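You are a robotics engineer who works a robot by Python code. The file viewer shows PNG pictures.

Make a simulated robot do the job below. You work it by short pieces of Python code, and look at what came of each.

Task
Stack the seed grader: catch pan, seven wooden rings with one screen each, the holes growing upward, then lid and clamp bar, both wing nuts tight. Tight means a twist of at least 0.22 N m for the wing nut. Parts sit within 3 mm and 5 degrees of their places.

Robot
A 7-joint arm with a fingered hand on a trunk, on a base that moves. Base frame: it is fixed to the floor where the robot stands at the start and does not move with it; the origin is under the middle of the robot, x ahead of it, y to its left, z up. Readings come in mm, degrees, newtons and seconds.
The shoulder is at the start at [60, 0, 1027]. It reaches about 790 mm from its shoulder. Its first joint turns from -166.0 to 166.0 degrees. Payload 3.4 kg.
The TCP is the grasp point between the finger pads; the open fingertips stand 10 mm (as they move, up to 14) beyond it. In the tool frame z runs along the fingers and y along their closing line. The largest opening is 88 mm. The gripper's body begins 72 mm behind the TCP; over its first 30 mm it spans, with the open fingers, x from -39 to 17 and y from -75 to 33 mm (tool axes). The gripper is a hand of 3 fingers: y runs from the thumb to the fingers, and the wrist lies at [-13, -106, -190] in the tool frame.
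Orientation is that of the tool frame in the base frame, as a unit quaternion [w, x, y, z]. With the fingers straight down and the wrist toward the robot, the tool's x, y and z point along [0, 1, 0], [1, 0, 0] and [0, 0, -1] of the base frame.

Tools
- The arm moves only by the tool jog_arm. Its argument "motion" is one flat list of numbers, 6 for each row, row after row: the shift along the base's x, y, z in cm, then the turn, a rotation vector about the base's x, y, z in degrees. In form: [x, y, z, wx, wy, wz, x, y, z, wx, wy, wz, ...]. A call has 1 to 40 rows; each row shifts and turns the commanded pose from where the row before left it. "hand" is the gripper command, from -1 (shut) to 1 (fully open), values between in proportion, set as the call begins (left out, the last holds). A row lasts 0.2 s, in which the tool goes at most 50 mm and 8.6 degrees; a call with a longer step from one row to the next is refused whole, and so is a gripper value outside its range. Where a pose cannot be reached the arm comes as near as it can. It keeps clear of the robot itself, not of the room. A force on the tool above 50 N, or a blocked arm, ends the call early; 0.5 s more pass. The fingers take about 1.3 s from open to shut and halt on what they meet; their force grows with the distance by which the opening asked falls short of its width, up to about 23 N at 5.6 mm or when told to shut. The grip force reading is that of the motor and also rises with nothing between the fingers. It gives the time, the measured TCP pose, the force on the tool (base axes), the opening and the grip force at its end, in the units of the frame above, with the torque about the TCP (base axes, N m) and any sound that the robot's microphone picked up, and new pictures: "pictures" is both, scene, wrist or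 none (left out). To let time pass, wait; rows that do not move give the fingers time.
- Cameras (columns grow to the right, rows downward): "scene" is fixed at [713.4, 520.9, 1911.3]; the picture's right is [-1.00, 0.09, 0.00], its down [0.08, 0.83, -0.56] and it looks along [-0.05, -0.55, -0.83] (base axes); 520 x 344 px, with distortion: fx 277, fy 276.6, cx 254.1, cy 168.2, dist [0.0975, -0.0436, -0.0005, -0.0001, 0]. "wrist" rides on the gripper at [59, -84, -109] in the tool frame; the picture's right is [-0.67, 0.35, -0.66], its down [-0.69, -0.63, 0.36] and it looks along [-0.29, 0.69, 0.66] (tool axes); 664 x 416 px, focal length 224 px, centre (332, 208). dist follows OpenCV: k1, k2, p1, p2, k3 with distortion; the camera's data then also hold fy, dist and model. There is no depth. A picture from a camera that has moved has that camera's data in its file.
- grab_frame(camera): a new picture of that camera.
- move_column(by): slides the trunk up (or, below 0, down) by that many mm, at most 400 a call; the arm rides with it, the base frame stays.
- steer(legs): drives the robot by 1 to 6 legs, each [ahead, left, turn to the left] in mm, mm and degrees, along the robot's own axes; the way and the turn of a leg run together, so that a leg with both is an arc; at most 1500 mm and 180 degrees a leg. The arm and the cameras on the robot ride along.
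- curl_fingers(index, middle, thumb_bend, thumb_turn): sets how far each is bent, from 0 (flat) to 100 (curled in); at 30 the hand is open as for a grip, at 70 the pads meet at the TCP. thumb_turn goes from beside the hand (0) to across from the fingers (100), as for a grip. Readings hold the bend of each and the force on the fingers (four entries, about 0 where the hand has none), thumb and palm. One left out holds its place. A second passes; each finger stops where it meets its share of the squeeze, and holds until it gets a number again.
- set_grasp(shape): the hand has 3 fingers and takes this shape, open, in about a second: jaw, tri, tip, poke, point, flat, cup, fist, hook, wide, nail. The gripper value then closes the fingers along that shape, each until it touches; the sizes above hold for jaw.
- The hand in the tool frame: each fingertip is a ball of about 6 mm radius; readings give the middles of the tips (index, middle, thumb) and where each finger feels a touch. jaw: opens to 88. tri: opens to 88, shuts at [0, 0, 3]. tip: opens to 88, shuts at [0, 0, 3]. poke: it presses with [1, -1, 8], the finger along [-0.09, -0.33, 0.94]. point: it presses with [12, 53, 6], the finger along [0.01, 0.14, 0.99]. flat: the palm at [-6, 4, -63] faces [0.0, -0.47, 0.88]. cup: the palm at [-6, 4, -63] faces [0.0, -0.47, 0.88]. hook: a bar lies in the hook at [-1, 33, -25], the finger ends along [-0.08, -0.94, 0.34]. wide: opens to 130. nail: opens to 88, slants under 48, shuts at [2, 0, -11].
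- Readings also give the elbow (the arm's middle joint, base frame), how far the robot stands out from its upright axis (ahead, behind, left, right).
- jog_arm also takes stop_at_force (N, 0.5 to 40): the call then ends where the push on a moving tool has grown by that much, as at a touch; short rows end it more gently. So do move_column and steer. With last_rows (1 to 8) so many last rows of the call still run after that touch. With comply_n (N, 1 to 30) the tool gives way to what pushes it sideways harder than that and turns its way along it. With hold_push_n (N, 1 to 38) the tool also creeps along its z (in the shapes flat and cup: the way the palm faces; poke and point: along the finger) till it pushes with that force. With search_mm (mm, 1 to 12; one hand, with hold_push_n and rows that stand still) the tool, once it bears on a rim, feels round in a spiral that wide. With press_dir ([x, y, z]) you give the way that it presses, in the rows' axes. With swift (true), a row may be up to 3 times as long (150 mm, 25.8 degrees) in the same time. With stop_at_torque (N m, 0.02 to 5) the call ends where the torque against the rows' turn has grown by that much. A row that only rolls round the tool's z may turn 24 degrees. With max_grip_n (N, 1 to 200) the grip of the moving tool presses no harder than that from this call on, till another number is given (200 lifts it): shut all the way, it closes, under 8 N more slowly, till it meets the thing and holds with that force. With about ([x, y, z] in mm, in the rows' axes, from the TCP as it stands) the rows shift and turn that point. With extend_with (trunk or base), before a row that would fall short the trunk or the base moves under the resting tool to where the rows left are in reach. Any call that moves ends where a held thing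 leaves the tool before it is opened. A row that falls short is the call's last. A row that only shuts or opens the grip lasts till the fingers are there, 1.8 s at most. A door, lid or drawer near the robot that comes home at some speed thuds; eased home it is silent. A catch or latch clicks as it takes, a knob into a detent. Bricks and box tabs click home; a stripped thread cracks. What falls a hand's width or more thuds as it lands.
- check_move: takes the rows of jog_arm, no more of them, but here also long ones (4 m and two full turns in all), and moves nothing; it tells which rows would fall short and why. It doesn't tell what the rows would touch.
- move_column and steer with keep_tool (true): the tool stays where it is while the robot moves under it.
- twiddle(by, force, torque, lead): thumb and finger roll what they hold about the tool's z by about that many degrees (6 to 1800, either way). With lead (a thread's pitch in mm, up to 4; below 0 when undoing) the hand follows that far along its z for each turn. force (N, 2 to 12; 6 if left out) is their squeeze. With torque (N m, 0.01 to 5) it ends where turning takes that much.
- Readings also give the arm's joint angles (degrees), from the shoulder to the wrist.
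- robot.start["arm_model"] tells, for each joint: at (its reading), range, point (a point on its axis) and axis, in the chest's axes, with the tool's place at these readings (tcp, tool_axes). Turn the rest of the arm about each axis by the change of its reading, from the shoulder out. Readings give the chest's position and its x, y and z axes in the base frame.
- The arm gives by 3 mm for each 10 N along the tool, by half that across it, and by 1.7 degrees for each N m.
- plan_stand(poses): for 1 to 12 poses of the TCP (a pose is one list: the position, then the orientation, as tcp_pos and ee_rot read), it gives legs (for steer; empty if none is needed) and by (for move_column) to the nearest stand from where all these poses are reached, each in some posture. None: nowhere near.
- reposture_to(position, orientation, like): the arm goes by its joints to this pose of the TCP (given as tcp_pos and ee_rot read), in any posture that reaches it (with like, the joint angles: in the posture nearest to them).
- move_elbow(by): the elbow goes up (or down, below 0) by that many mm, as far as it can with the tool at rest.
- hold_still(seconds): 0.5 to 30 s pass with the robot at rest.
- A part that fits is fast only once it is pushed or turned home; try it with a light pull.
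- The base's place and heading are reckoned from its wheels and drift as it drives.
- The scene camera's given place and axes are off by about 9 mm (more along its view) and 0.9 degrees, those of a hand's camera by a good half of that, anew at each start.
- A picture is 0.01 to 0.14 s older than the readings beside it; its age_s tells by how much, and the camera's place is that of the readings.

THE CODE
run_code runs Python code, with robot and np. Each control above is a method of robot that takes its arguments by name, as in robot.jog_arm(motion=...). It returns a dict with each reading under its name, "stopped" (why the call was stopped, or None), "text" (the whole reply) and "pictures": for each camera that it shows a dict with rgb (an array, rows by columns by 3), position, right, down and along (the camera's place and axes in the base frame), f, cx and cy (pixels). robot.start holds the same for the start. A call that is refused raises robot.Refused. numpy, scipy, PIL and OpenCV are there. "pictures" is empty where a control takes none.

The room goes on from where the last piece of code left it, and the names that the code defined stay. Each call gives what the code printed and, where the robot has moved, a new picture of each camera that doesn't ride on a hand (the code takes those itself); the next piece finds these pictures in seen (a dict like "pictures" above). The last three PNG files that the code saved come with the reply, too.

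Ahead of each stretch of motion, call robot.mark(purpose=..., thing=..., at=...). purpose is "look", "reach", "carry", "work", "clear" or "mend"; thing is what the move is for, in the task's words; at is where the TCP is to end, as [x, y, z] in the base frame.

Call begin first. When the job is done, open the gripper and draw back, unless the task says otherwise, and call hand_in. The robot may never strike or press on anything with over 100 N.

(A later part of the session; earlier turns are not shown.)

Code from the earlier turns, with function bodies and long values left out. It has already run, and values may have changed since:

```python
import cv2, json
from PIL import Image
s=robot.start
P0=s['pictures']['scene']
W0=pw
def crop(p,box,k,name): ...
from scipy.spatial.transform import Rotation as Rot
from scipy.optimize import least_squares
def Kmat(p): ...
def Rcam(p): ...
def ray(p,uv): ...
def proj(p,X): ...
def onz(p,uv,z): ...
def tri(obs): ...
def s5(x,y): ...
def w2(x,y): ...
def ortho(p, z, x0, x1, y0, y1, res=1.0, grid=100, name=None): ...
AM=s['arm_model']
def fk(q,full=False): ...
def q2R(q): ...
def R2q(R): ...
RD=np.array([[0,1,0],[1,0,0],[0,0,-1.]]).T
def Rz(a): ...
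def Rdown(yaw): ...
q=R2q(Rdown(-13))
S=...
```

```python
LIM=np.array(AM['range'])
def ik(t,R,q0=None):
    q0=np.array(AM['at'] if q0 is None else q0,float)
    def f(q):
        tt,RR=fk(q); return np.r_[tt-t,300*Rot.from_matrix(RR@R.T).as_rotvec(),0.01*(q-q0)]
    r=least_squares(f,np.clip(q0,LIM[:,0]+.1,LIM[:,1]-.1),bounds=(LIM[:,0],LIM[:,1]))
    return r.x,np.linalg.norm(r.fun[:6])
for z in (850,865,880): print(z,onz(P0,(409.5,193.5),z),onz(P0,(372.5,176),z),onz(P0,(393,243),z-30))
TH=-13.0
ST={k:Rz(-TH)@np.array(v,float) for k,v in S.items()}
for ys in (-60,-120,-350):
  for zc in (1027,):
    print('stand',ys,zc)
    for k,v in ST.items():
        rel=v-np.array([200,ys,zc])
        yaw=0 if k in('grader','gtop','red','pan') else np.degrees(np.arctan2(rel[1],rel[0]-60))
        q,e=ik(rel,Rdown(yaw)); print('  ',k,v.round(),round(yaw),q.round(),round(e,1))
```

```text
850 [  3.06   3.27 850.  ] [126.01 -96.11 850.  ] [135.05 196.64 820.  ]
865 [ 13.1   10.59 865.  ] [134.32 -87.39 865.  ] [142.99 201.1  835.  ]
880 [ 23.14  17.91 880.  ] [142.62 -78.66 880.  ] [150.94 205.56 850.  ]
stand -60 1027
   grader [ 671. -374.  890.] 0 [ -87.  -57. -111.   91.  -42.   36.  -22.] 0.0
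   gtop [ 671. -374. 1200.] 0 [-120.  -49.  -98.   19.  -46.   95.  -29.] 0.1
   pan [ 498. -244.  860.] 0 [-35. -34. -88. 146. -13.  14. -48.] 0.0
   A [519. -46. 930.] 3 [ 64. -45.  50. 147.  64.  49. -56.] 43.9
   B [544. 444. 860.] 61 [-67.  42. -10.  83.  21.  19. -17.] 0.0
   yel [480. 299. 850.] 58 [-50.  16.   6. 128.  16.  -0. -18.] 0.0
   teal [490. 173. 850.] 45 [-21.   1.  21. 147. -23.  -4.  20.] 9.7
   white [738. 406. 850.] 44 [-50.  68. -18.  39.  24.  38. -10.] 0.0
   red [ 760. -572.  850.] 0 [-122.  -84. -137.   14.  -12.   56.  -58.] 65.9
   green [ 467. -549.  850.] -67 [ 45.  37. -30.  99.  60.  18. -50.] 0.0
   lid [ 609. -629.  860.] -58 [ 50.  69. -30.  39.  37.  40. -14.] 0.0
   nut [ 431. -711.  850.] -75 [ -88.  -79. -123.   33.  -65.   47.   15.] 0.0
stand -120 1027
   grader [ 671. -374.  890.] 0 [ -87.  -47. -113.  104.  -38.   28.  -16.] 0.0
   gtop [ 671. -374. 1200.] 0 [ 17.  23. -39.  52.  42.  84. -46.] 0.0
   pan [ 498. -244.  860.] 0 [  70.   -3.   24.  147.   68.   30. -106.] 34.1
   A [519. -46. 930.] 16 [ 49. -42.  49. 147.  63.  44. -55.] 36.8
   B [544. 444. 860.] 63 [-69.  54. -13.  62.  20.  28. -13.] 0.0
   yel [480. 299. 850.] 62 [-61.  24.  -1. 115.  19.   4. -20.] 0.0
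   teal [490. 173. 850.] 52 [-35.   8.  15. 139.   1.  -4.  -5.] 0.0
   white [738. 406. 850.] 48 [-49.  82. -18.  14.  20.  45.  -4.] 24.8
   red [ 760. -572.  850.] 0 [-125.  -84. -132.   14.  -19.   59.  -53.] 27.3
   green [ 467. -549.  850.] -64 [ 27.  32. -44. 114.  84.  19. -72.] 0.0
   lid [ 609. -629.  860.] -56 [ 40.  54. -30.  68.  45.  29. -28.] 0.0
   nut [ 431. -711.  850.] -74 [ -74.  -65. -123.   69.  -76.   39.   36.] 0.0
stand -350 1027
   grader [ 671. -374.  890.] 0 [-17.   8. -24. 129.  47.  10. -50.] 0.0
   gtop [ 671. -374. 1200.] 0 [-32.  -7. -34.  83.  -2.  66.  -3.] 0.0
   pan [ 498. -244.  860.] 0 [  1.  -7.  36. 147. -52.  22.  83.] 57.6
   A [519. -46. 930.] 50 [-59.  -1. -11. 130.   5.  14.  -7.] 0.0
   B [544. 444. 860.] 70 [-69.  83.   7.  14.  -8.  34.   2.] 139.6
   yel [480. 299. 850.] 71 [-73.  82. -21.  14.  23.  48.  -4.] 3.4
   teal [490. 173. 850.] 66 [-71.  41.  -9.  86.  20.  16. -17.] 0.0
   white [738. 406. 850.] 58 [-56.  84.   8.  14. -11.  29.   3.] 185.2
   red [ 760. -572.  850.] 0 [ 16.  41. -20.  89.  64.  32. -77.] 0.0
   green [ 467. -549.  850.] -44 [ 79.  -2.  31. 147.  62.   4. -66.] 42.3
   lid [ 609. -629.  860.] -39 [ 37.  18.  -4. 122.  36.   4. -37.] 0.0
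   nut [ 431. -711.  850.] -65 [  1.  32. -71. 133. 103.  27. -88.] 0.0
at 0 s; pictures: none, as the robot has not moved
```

```python
import pickle,os
LOG=[('start',W0)]
last=dict(s)
def upd(r,show=True):
    global last
    last=r
    if show:
        print('t',r['time_s'],'tcp',r['tcp_pos'],'q',r['ee_rot'],'F',r['contact_force'],'T',r['torque'],'w',r['grip_width'],'gf',r['grasp_force'],'stop',r['stopped'])
    return r
def snap(name=None,k=2,fn='w.png'):
    p=robot.grab_frame(camera='wrist')['pictures']['wrist']
    p['tcp']=np.array(last['tcp_pos']);p['R']=q2R(last['ee_rot']);p['base']=last['robot x, y, heading'];p['tips']=last['fingertips']
    LOG.append((name,p))
    if fn: Image.fromarray(p['rgb']).resize((664*k,416*k),Image.BICUBIC).save(fn)
    return p
W0['tcp']=np.array(s['tcp_pos']);W0['R']=q2R(s['ee_rot']);W0['base']=s['robot x, y, heading'];W0['tips']=s['fingertips']
def leg(x0,y0,h0,x1,y1,h1):
    th=np.radians(h1-h0); d=Rz(-h0)[:2,:2]@np.array([x1-x0,y1-y0])
    k=1 if abs(th)<1e-6 else (th/2)/np.sin(th/2)
    v=Rz(-(h1-h0)/2)[:2,:2]@d*k
    return [float(v[0]),float(v[1]),float(h1-h0)]
def T2B(v): v=np.array(v,float); return Rz(TH)[:len(v),:len(v)]@v
def B2T(v): v=np.array(v,float); return Rz(-TH)[:len(v),:len(v)]@v
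b=T2B([115,-95])
robot.mark(purpose='reach',thing='catch pan',at=[400,-345,870])
r=upd(robot.steer(legs=[leg(*s['robot x, y, heading'],b[0],b[1],TH)]))
print(r['text'])
W1=snap('S1')
_=ortho(W1,840,200,1200,-950,350,1.0,100,'b.png')
```

```text
t 1.5 tcp [306.2, -403.4, 1247.6] q [0.001, 0.783, 0.622, 0.0] F [-1.0, -0.8, -0.1] T [0.02, -0.02, 0.02] w 87.5 gf 0.1 stop None
time_s: 1.5
tcp_pos: [306.2, -403.4, 1247.6]
ee_rot: [0.001, 0.783, 0.622, 0.0]
contact_force: [-1.0, -0.8, -0.1]
torque: [0.02, -0.02, 0.02]
grip_width: 87.5
grasp_force: 0.1
shape: jaw
bend: [30.0, 30.0, 30.0, 97.0]
finger forces: [0.0, 0.1, 0.0, 0.1, 0.1, 0.0]
fingertips: [[5.8, 48.9, 2.5], [-9.5, 50.0, 3.1], [0.3, -50.1, 1.0]]
joint angles: [-19.2, -26.6, -52.0, 78.4, -0.2, 87.2, -35.6]
elbow: [53.8, -173.8, 1269.3]
trunk travel left (down, up): [-500.0, 90.0]
robot x, y, heading: [91.5, -123.8, -12.8]
stands out: [336.0, 279.0, 266.0, 287.0]
chest position: [91.3, -121.6, 1027.0]
chest axes: [[0.9742, -0.2259, 0.0013], [0.2259, 0.9742, -0.0006], [-0.0011, 0.0009, 1.0]]
at 1 s; pictures: scene, w.png, b.png
```

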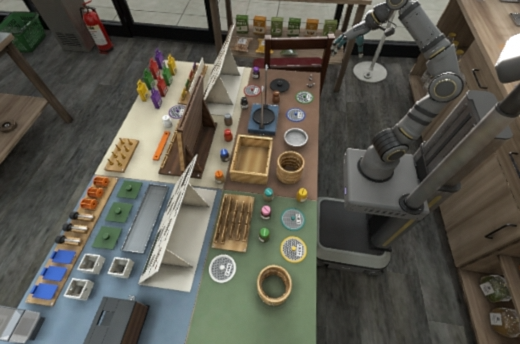

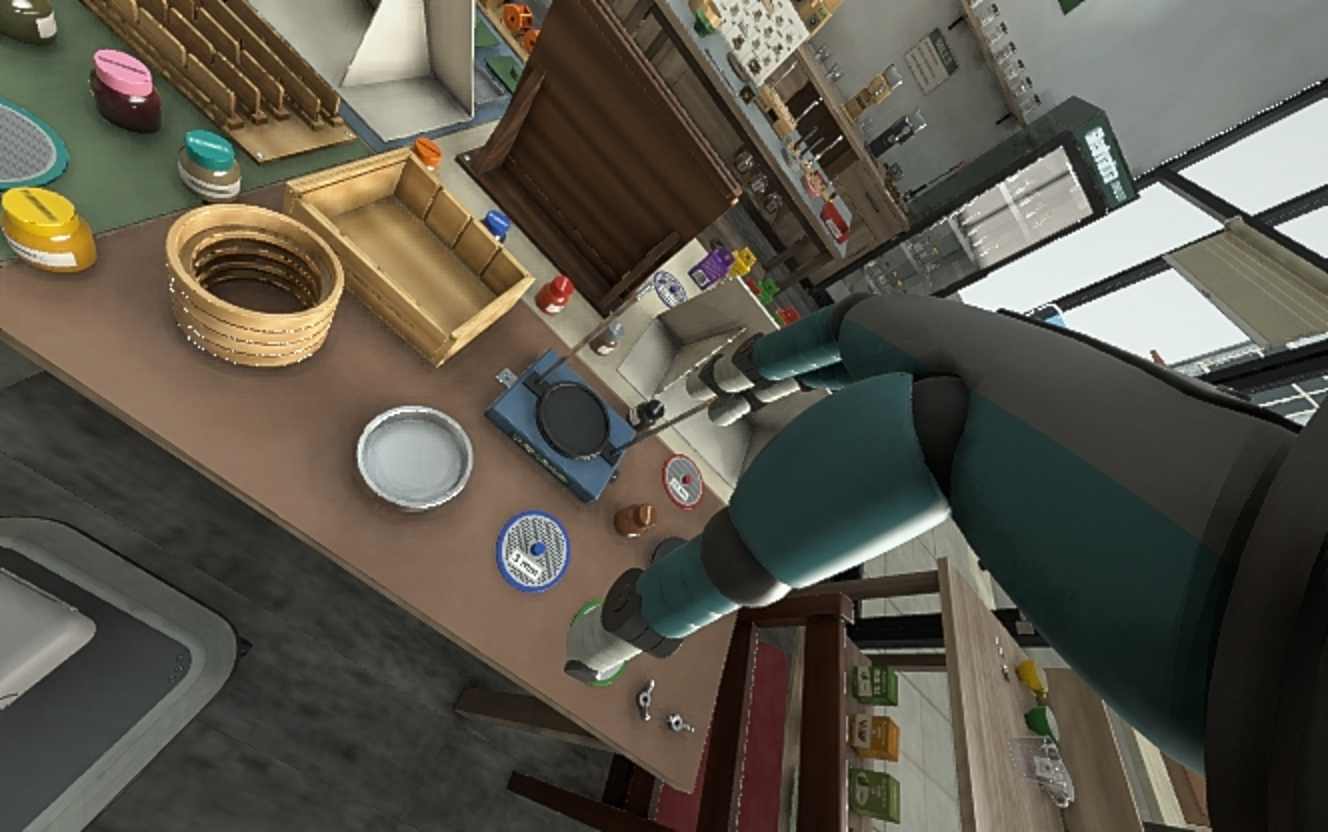

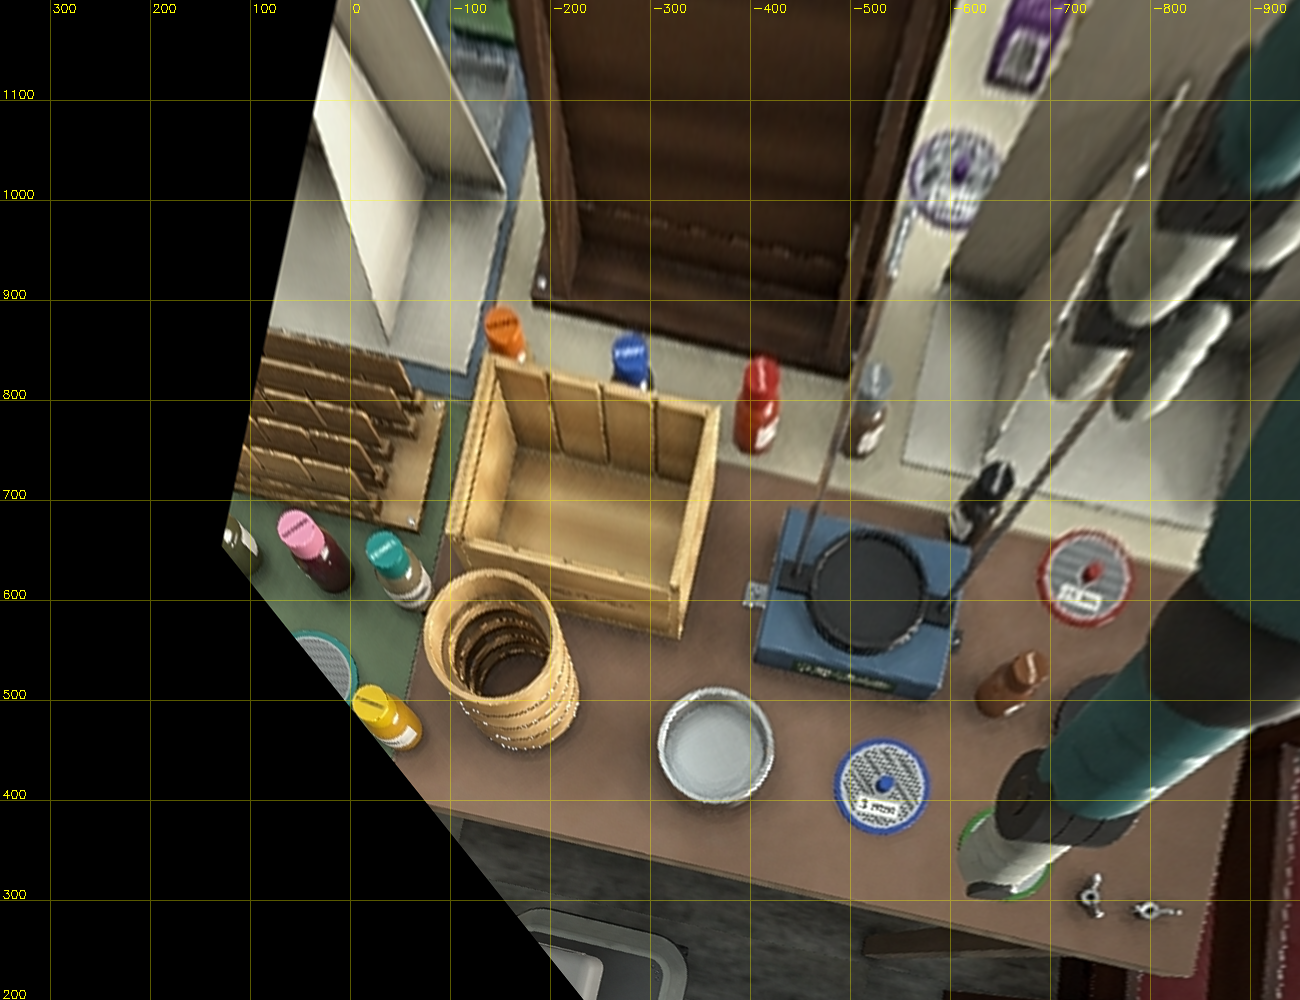

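```python
def orthoT(p,z,c,half,res,yaw=None):
    yaw=TH if yaw is None else yaw
    n=int(2*half/res); g=half-np.arange(n)*res
    X,Y=np.meshgrid(g,g,indexing='ij')
    P=np.c_[X.ravel(),Y.ravel(),np.zeros(X.size)]@Rz(yaw).T+np.array([c[0],c[1],z])
    uv=proj(p,P)
    return cv2.remap(p['rgb'],uv[:,0].reshape(n,n).astype('f4'),uv[:,1].reshape(n,n).astype('f4'),cv2.INTER_CUBIC)
def avg(n=8):
    fr=[robot.grab_frame(camera='wrist')['pictures']['wrist']['rgb'].astype(float) for _ in range(n)]
    return np.clip(np.mean(fr,0),0,255).round().astype('u1'),np.std(fr,0).mean()
W1['rgb'],sd=avg();print(sd)
ims=[orthoT(W1,840,c,60,0.3) for c in [(413,-532),(622,-735),(1020,-608)]]
ims2=[orthoT(W0,840,c,60,0.3) for c in [(518,43),(805,213),(537,165)]]
Image.fromarray(np.vstack([np.hstack(ims),np.hstack(ims2)])).save('a.png')
crop(W1,(170,160,360,310),7,'b.png')
crop(W1,(70,90,190,195),10,'c.png')
```

```text
2.4298529692577127
at 1 s; pictures: a.png, b.png, c.png
```

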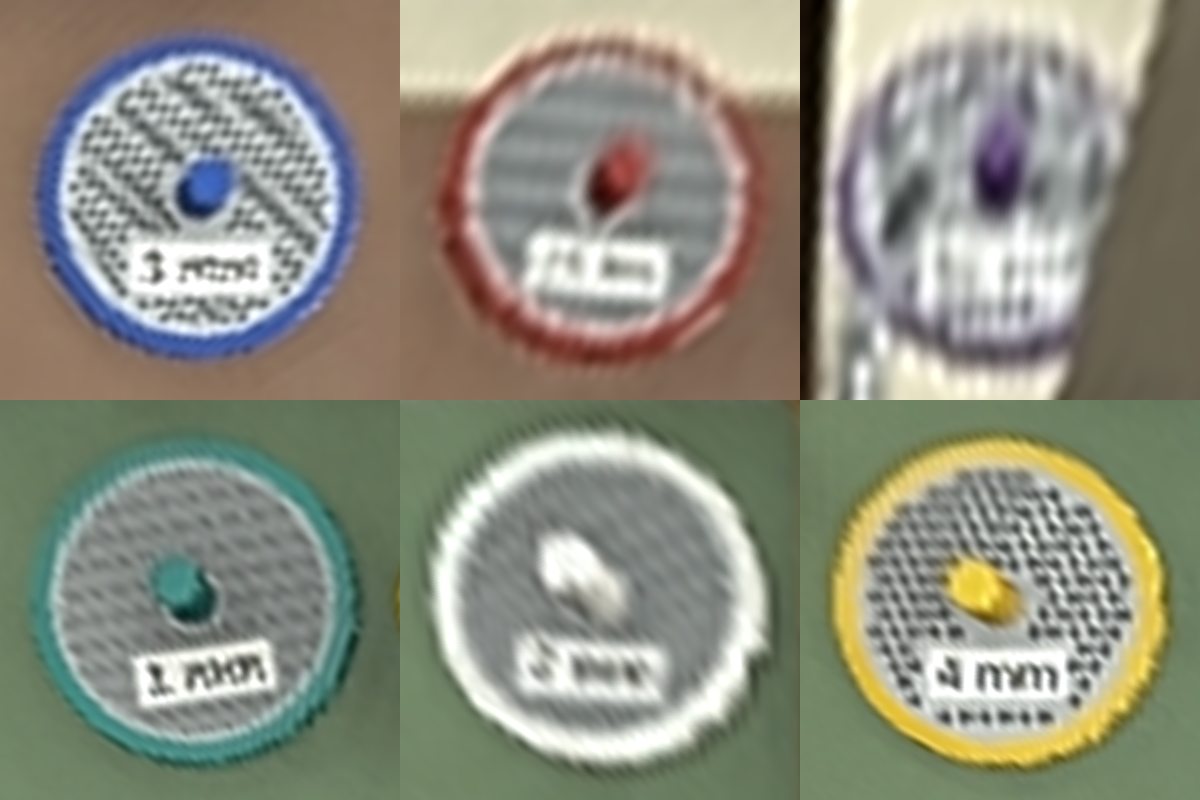

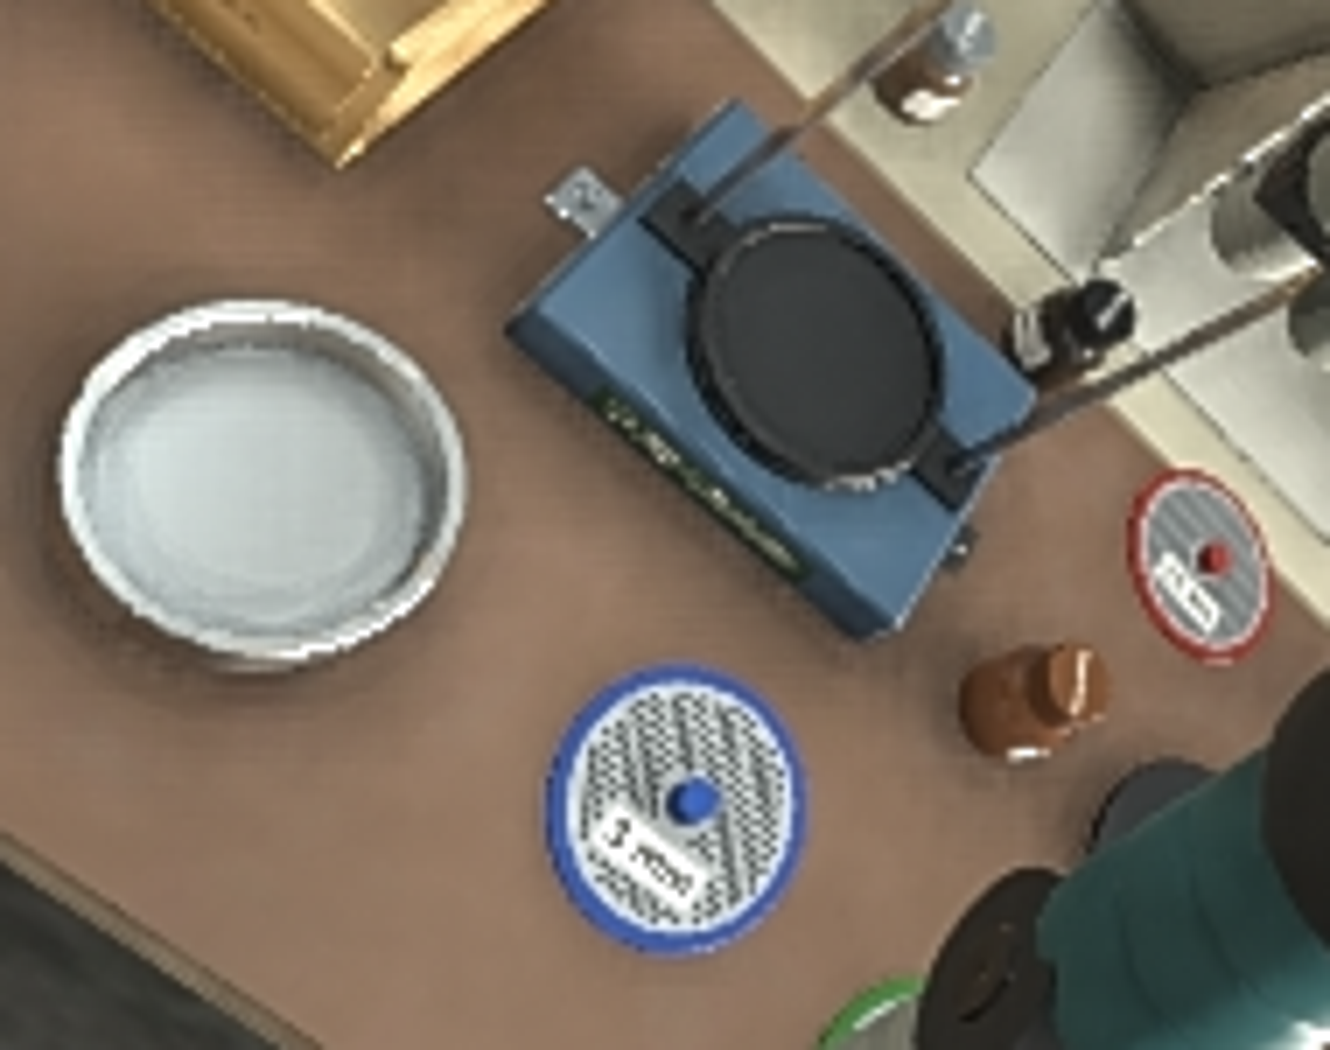

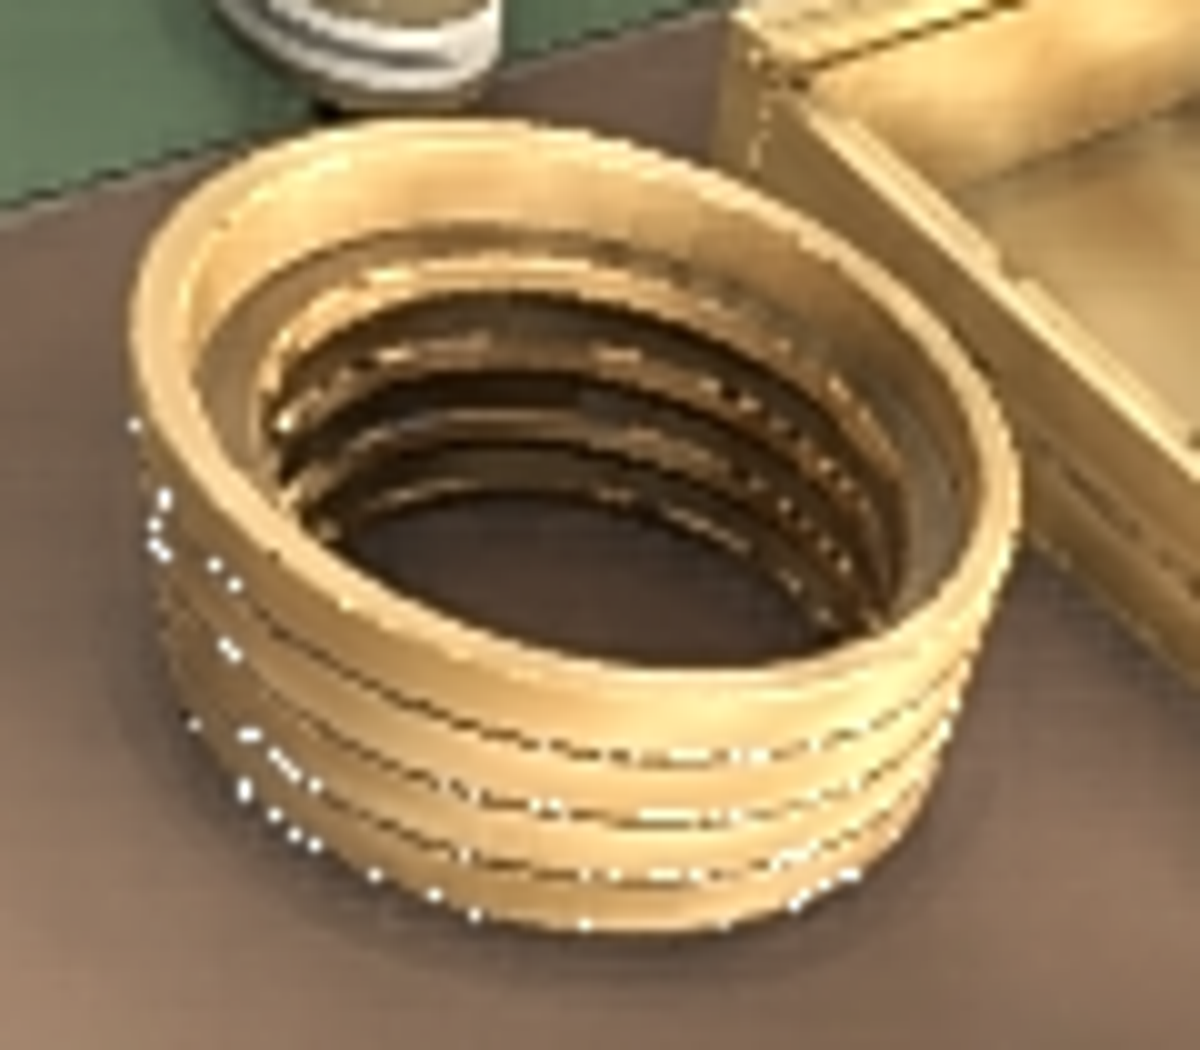

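```python
from scipy.spatial.transform import Slerp
from scipy.interpolate import CubicSpline, PchipInterpolator
def cur(): return np.array(last['tcp_pos'],float),q2R(last['ee_rot'])
def path_rows(wps,vmax=42,wmax=7.5,blend=50,start=None,end_slow=0.35,start_slow=0.45):
    """wps: list of (pos,R or None). Corner-blended path, eased at both ends."""
    p0,R0=start if start is not None else cur()
    Ps=[p0];Rs=[R0]
    for p,R in wps: Ps.append(np.array(p,float));Rs.append(Rs[-1] if R is None else R)
    Ps=np.array(Ps)
    seg=[max(np.linalg.norm(Ps[i+1]-Ps[i])/vmax,np.degrees(Rot.from_matrix(Rs[i+1]@Rs[i].T).magnitude())/wmax,1e-3) for i in range(len(Ps)-1)]
    U=np.r_[0,np.cumsum(seg)]
    sl=Slerp(U,Rot.from_matrix(np.array(Rs)))
    def lin(u): return np.array([np.interp(u,U,Ps[:,k]) for k in range(3)])
    def pos(u):
        for i in range(1,len(U)-1):
            h=min(blend/vmax,0.5*seg[i-1],0.5*seg[i])
            if abs(u-U[i])<h:
                t=(u-U[i]+h)/(2*h); return (1-t)**2*lin(U[i]-h)+2*t*(1-t)*Ps[i]+t*t*lin(U[i]+h)
        return lin(u)
    n=1
    while True:
        w=np.ones(n)
        if n>=2: w[0]=start_slow; w[-1]=end_slow
        if n>=4: w[-2]=min(1,end_slow*2); w[1]=min(1,start_slow*1.9)
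        if w.sum()>=U[-1]: break
        n+=1
    us=np.r_[0,np.cumsum(w)]/w.sum()*U[-1]; us[-1]=U[-1]
    PP=[pos(u) for u in us]; RR=sl(us)
    return [np.r_[(PP[i+1]-PP[i])/10,np.degrees((RR[i+1]*RR[i].inv()).as_rotvec())] for i in range(n)]
def flat(rows): return [float(v) for r in rows for v in r]
def chk(wps,**k):
    rows=path_rows(wps,**k); t=robot.check_move(motion=flat(rows))['text']; print(len(rows),'rows:',t); return t
def go(wps,vmax=42,wmax=7.5,blend=50,tail=0,**k):
    rows=path_rows(wps,vmax,wmax,blend)+[np.zeros(6)]*tail
    r=upd(robot.jog_arm(motion=flat(rows),**k))
    R=[w[1] for w in wps if w[1] is not None]
    e=np.array(r['tcp_pos'])-np.array(wps[-1][0])
    print('  err',e, (np.degrees(Rot.from_matrix(q2R(r['ee_rot'])@R[-1].T).as_rotvec()) if R else ''),'joints',r['joint angles'],'chest z',r['chest position'][2])
    return r
RT=Rdown(TH)
chk([([425,-350,1050],RT),([440,-352,865],RT)])
robot.mark(purpose='reach',thing='catch pan',at=[440,-352,865])
r=upd(robot.set_grasp(shape='wide'));print(r['fingertips'],r['bend'])
r=go([([425,-350,1060],RT)])
W2=snap('pan_hover1');W2['rgb'],_=avg(4)
```

```text
12 rows: every row is in reach
fingertips at the last pose, as now bent (base frame): [[490.0, -359.0, 863.0], [488.0, -373.0, 862.0], [392.0, -342.0, 864.0]]
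t 2.4 tcp [306.7, -403.8, 1247.3] q [0.0, 0.782, 0.623, 0.001] F [1.1, 0.0, -0.3] T [0.0, -0.04, -0.01] w 126.8 gf 0.0 stop None
[[5.1, 67.3, -9.0], [-9.7, 70.3, -10.4], [-0.9, -70.0, -12.0]] [16.0, 16.0, 0.0, 100.0]
t 5.1 tcp [424.4, -350.2, 1059.4] q [0.0, 0.782, 0.623, 0.001] F [-0.1, -1.0, -0.6] T [0.0, 0.02, -0.02] w 130.0 gf 0.1 stop None
  err [-0.6 -0.2 -0.6] [ 0.07 -0.09  0.09] joints [-15.3, -25.5, -41.1, 120.6, -0.1, 45.4, -28.0] chest z 1027.0
at 5 s; pictures: scene, w.png
```

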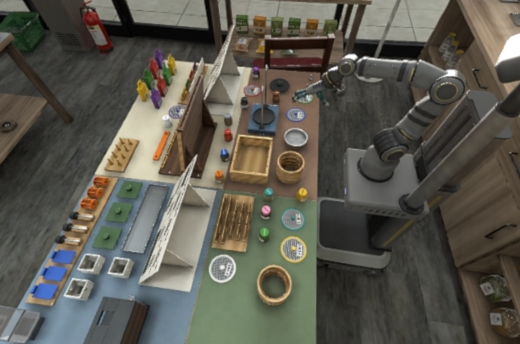

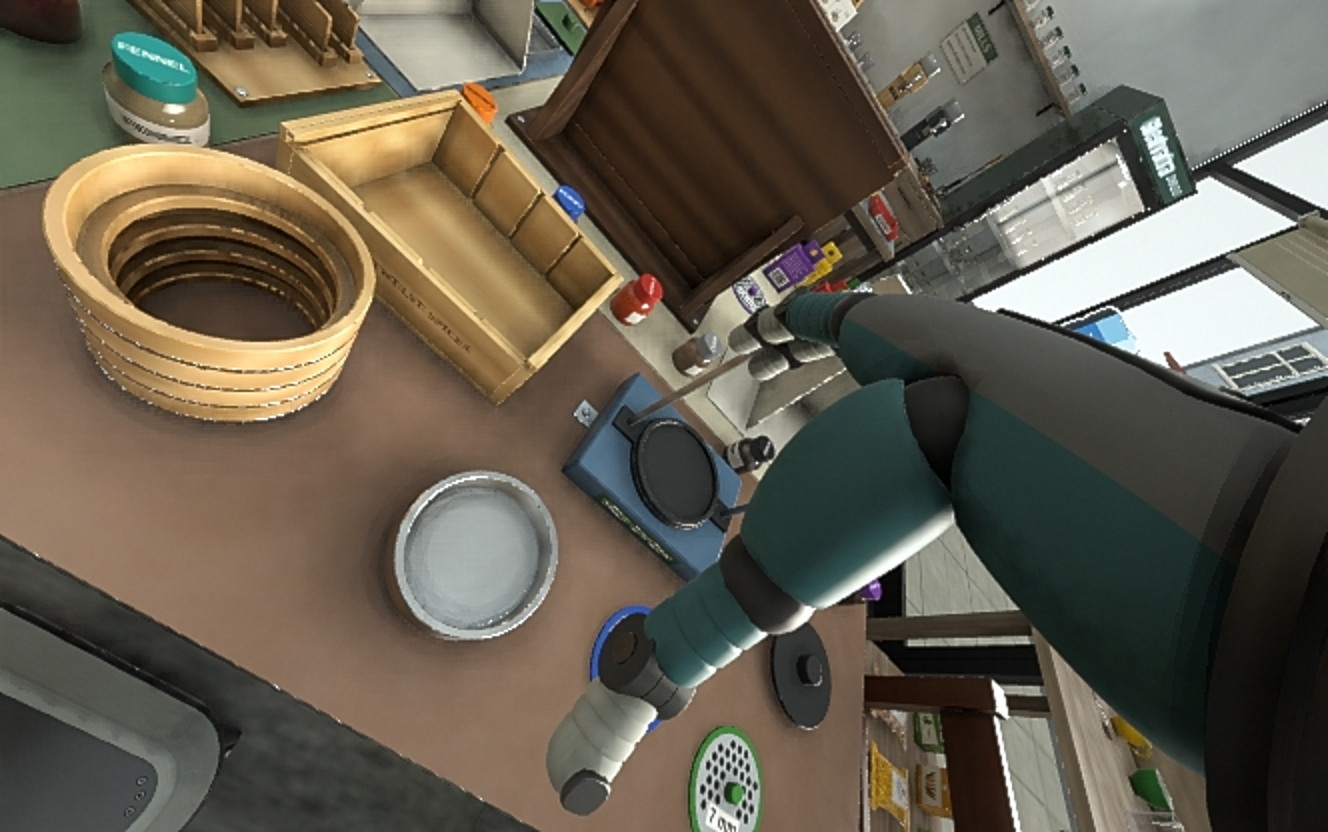

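```python
for nm,p in LOG:
    Rc=p['R'].T@Rcam(p); tc=p['R'].T@(p['position']-p['tcp']); print(nm,tc,Rc.T.round(4).tolist(),p['f'])
print(last['fingertips'])
sift=cv2.SIFT_create(4000,contrastThreshold=0.02)
def handmask(p):
    m=np.full((416,664),255,'u1')
    poly=np.array([[664,205],[560,175],[430,140],[385,140],[340,180],[340,215],[360,235],[340,265],[290,300],[265,385],[290,415],[330,375],[420,305],[480,275],[600,385],[600,416],[664,416]])
    cv2.fillPoly(m,[poly],0)
    cv2.fillPoly(m,[np.array([[0,250],[130,310],[110,416],[0,416]])],0)
    return m
def feats(p):
    if 'kp' not in p:
        g=cv2.cvtColor(p['rgb'],cv2.COLOR_RGB2GRAY); g=cv2.GaussianBlur(g,(0,0),0.6)
        k,d=sift.detectAndCompute(g,handmask(p)); p['kp']=np.array([x.pt for x in k])-0.25; p['des']=d
    return p['kp'],p['des']
def match(a,b,th=25):
    ka,da=feats(a);kb,db=feats(b)
    mm=cv2.BFMatcher().knnMatch(da,db,k=2)
    out=[]
    for m,n in mm:
        if m.distance<0.75*n.distance:
            va=ray(a,ka[m.queryIdx]);vb=ray(b,kb[m.trainIdx]);t=b['position']-a['position']
            nn=np.cross(t,va);nn/=np.linalg.norm(nn)
            e=nn@vb*224
            if abs(e)<6: out.append(np.r_[ka[m.queryIdx],kb[m.trainIdx],e])
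    return np.array(out)
for a,b in [(W0,W1),(W1,W2),(W0,W2)]:
    M=match(a,b);print(len(M),np.median(M[:,4]),np.median(abs(M[:,4])))
im=cv2.resize(W2['rgb'],None,fx=2,fy=2,interpolation=cv2.INTER_CUBIC)
for t in last['fingertips']:
    u=proj(W2,W2['tcp']+W2['R']@np.array(t)); d=np.linalg.norm(W2['tcp']+W2['R']@np.array(t)-W2['position'])
    cv2.circle(im,tuple(int(round(v*2+.5)) for v in u),int(2*224*6/d),(255,0,0),1)
M=match(W1,W2)
for m in M: cv2.line(im,(int(m[0]*2),int(m[1]*2)),(int(m[2]*2),int(m[3]*2)),(0,255,0),1)
Image.fromarray(im).save('a.png')
crop(W2,(180,180,390,330),6,'b.png')
```

```text
start [  57.05  -83.34 -109.74] [[-0.6704, 0.3498, -0.6544], [-0.6854, -0.6299, 0.3654], [-0.2844, 0.6935, 0.662]] 223.6
S1 [  58.91  -85.09 -109.71] [[-0.6694, 0.3503, -0.6551], [-0.6863, -0.6293, 0.3648], [-0.2845, 0.6938, 0.6616]] 223.6
pan_hover1 [  59.    -84.25 -108.91] [[-0.6684, 0.3462, -0.6583], [-0.6856, -0.63, 0.3647], [-0.2885, 0.6951, 0.6585]] 223.6
[[5.2, 70.1, -12.9], [-9.4, 70.8, -10.8], [-1.2, -71.4, -13.5]]
119 0.18385484991622292 0.28503926355106124
136 0.19441648773755027 0.8846321599062612
58 0.020537382220825684 0.7636245052516983
at 5 s; pictures: a.png, b.png
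```

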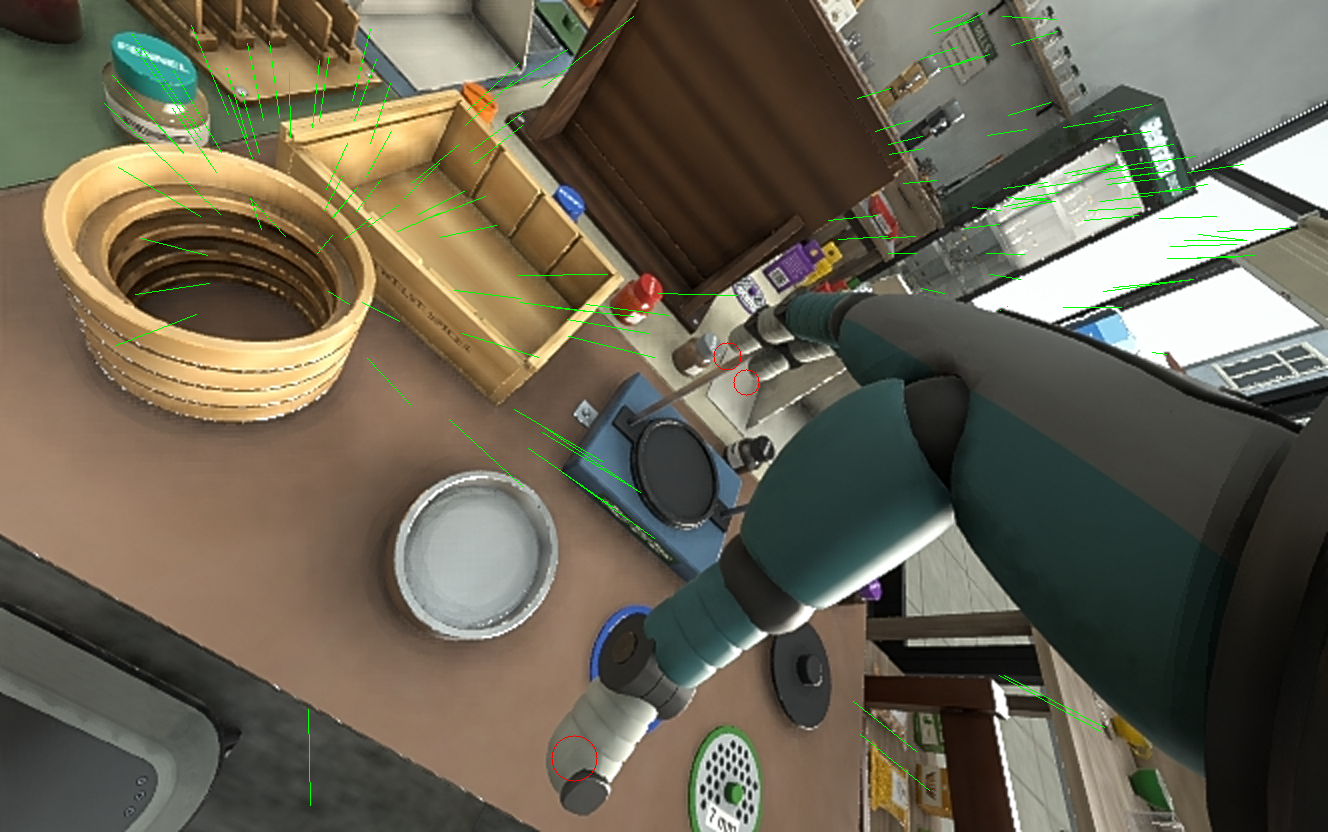

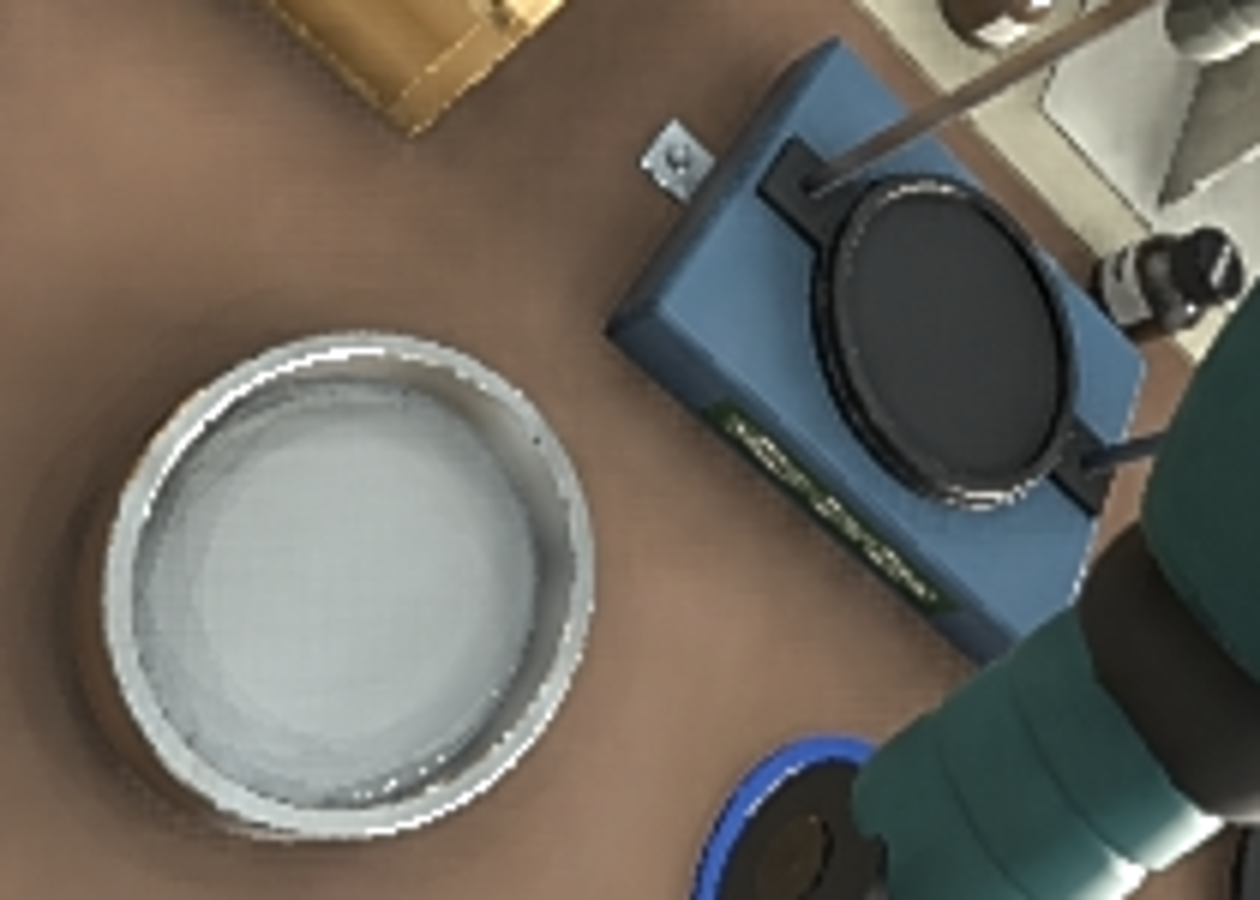

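```python
from scipy.ndimage import map_coordinates, gaussian_filter
from scipy.sparse import lil_matrix
# nominal mount
TC0=np.array([58.7,-84.2,-109.2]); 
RC0=Rot.from_matrix(np.array([p['R'].T@Rcam(p) for _,p in LOG])).mean().as_matrix()
HE=np.zeros(6)   # correction: tool-frame shift (mm), rotvec (deg)
def toolpose(p):
    # tool pose: mean of the reading and of what the camera's given place implies
    Rb=Rcam(p)@RC0.T; R=Rot.from_matrix(np.array([Rb,p['R']])).mean().as_matrix()
    t=0.5*(p['tcp']+(p['position']-R@TC0)); return t,R
def cam(p,he=None,d=None):
    he=HE if he is None else he
    t,R=toolpose(p)
    if d is not None: t=t+d[:3]; R=Rot.from_rotvec(np.radians(d[3:])).as_matrix()@R
    Rc=R@Rot.from_rotvec(np.radians(he[3:])).as_matrix()@RC0
    return dict(rgb=p['rgb'],position=t+R@(TC0+he[:3]),right=Rc[:,0],down=Rc[:,1],along=Rc[:,2],f=p['f'],cx=p['cx']+PP[0],cy=p['cy']+PP[1],tcp=t,R=R)
PP=np.array([-0.5,-0.5])
def pj(c,X):
    q=(np.asarray(X,float)-c['position'])@np.array([c['right'],c['down'],c['along']]).T
    return np.stack([c['f']*q[...,0]/q[...,2]+c['cx'],c['f']*q[...,1]/q[...,2]+c['cy']],-1)
def circ(C,r,ang,n=(0,0,1)):
    n=np.array(n,float);n/=np.linalg.norm(n);e1=np.array([1,0,0.])-n*n[0];e1/=np.linalg.norm(e1);e2=np.cross(n,e1)
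    a=np.radians(ang);return np.asarray(C,float)+r*(np.outer(np.cos(a),e1)+np.outer(np.sin(a),e2))
def edges(c,C,r,ang,n=(0,0,1),w=4,sig=0.7,pol=0,feat=None,thr=3):
    img=c['rgb'].astype(float) if feat is None else feat(c['rgb'].astype(float))[...,None]
    img=gaussian_filter(img,(sig,sig,0))
    u=pj(c,circ(C,r,ang,n));t=pj(c,circ(C,r,np.array(ang)+.5,n))-u;o=pj(c,circ(C,r+1,ang,n))-u
    nn=np.c_[t[:,1],-t[:,0]];nn/=np.linalg.norm(nn,axis=1)[:,None];nn*=np.sign((nn*o).sum(1))[:,None]
    ss=np.arange(-w-.5,w+.51,.25);Pp=u[:,None]+nn[:,None]*ss[None,:,None]
    v=np.stack([map_coordinates(img[...,k],[Pp[...,1],Pp[...,0]],order=3,mode='nearest') for k in range(img.shape[2])],-1)
    g=(v[:,2:]-v[:,:-2])*2
    G=np.linalg.norm(g,axis=2) if pol==0 else pol*g.mean(2)
    out=[];A=[]
    for i in range(len(u)):
        j=np.argmax(G[i])
        if j in(0,G.shape[1]-1) or G[i,j]<thr or not(2<u[i,0]<661 and 2<u[i,1]<413): continue
        dd=0.5*(G[i,j-1]-G[i,j+1])/(G[i,j-1]-2*G[i,j]+G[i,j+1])
        out.append(u[i]+nn[i]*(ss[j+1]+dd*.25));A.append(ang[i])
    return np.array(out).reshape(-1,2)
def cres(c,uv,C,r,n=(0,0,1)):
    # residual in pixels of picture points to a circle in space
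    n=np.array(n,float);n/=np.linalg.norm(n);Rc=np.array([c['right'],c['down'],c['along']])
    def rad(uv):
        v=np.c_[(uv[:,0]-c['cx'])/c['f'],(uv[:,1]-c['cy'])/c['f'],np.ones(len(uv))]@Rc
        X=c['position']+v*(((np.asarray(C)-c['position'])@n)/(v@n))[:,None]
        return np.linalg.norm(X-C,axis=1)-r
    r0=rad(uv);g=np.hypot(rad(uv+[.1,0])-r0,rad(uv+[0,.1])-r0)*10
    return r0/g
def draw(c,circles=(),pts=(),box=None,k=4,fn='a.png'):
    x0,y0,x1,y1=box or (0,0,664,416)
    im=cv2.resize(np.ascontiguousarray(c['rgb'][y0:y1,x0:x1]),None,fx=k,fy=k,interpolation=cv2.INTER_CUBIC)
    f=lambda u:((np.asarray(u)-[x0,y0]+.5)*k-.5)
    for cc in circles:
        for u in f(pj(c,circ(cc[0],cc[1],np.arange(0,360,4),cc[2] if len(cc)>2 else (0,0,1)))): cv2.circle(im,(int(round(u[0])),int(round(u[1]))),1,(255,0,0),-1)
    for P_ in pts:
        for u in f(np.reshape(P_,(-1,2))): cv2.circle(im,(int(round(u[0])),int(round(u[1]))),1,(0,255,0),-1)
    if fn: Image.fromarray(im).save(fn)
    return im
def BA(views,pairs,odo,he0=None,verbose=True,fitpp=False):
    he0=HE if he0 is None else he0
    Ms={(i,j):match(views[i],views[j]) for i,j in pairs}
    grp=sorted(set(odo))[1:]
    def cams(x):
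        cs=[]
        for i,p in enumerate(views):
            c=cam(p,x[:6],x[6+6*i:12+6*i])
            if odo[i] in grp:
                o=x[6+6*len(views)+3*grp.index(odo[i]):][:3];Ro=Rz(o[2]);b=np.r_[p['base'][:2],0]
                c['position']=Ro@(c['position']-b)+b+[o[0],o[1],0]
                for k in('right','down','along'):c[k]=Ro@c[k]
            cs.append(c)
        return cs
    def rays(c,uv):
        v=np.c_[(uv[:,0]-c['cx'])/c['f'],(uv[:,1]-c['cy'])/c['f'],np.ones(len(uv))]@np.array([c['right'],c['down'],c['along']]);return v/np.linalg.norm(v,axis=1)[:,None]
    def f(x):
        cs=cams(x);R=[]
        for (i,j),M in Ms.items():
            if len(M)==0: continue
            a=rays(cs[i],M[:,:2]);b=rays(cs[j],M[:,2:4]);t=cs[j]['position']-cs[i]['position'];t/=np.linalg.norm(t)
            na=np.cross(t,a);nb=np.cross(t,b);e=(na*b).sum(1)/np.sqrt((na**2).sum(1)+(nb**2).sum(1))*224/0.3
            R.append(np.sign(e)*np.sqrt(4*np.log1p(e*e/4)))
        R.append(x[:6]/[3,3,3,.35,.35,.35]);R.append((x[6:6+6*len(views)].reshape(-1,6)/[.5,.5,.5,.08,.08,.08]).ravel())
        R.append((x[6+6*len(views):].reshape(-1,3)/[4,4,.3]).ravel())
        return np.concatenate(R)
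    x0=np.r_[he0,np.zeros(6*len(views)+3*len(grp))]
    r=least_squares(f,x0,x_scale='jac');cov=np.linalg.inv(r.jac.T@r.jac)
    if verbose:
        print('HE',r.x[:6],'sd',np.sqrt(np.diag(cov))[:6]);print(r.x[6:6+6*len(views)].reshape(-1,6));print('odo',r.x[6+6*len(views):]);print('med',np.median(abs(r.fun))*.3,len(r.fun))
    return r.x,cams(r.x)
x,cs=BA([W0,W1,W2],[(0,1),(1,2),(0,2)],[1,0,0])
HE=x[:6].copy()
def fitc(cs,C,r,angs,free='xyzr',n=(0,0,1),ws=(5,3,2),sig=0.7,pol=0,feat=None,show=True,thr=3):
    x=np.r_[C,r,n[0]/n[2],n[1]/n[2]].astype(float);idx=[i for i,ch in enumerate('xyzrab') if ch in free]
    for w in ws:
        E=[edges(c,x[:3],x[3],a,(x[4],x[5],1),w,sig,pol,feat,thr) for c,a in zip(cs,angs)]
        def f(y):
            z=x.copy();z[idx]=y;return np.concatenate([cres(c,e,z[:3],z[3],(z[4],z[5],1)) for c,e in zip(cs,E) if len(e)])
        rr=least_squares(f,x[idx],loss='cauchy',f_scale=0.4 if w<4 else 1.0,x_scale='jac');x[idx]=rr.x
    if show: print('C',x[:3],'r %.2f'%x[3],'tilt',np.degrees(x[4:]),'med %.2f'%np.median(abs(rr.fun)),'n',[len(e) for e in E],'inl %.2f'%np.mean(abs(rr.fun)<.7))
    return x,E
ALL=np.arange(0,360,3.)
C,_=tri([(cs[1],w2(415,457)),(cs[2],w2(476,555))]);print(C)
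xp,E=fitc(cs[1:],C,55,[ALL,ALL],feat=lambda im:im[...,2],pol=-1)
draw(cs[2],[(xp[:3],xp[3])],[E[1]],(180,220,300,330),8,'a.png')
C,_=tri([(cs[1],w2(256,264)),(cs[2],w2(210,247))]);print(C)
xa,E=fitc(cs[1:],[505,-166,940],55,[ALL,ALL],ws=(9,5,3,2))
draw(cs[2],[(xa[:3],xa[3])],[E[1]],(10,60,200,220),6,'b.png');
```

```text
HE [-0.48  0.16  0.03  0.29 -0.35  0.43] sd [2.96 2.96 3.   0.17 0.18 0.28]
[[ 0.06  0.01 -0.35 -0.01  0.03  0.  ]
 [-0.1  -0.54  0.17 -0.01 -0.04  0.02]
 [ 0.04  0.53  0.18  0.    0.02 -0.04]]
odo [3.87 0.88 0.14]
med 0.17413614021066973 340
[ 447.92 -370.37  833.49]
C [ 452.45 -373.09  837.15] r 58.09 tilt [0. 0.] med 0.19 n [120, 117] inl 0.98
[ 462.23 -199.52  988.4 ]
C [ 521.41 -166.12  915.12] r 63.23 tilt [0. 0.] med 0.64 n [87, 65] inl 0.53
at 5 s; pictures: a.png, b.png
```

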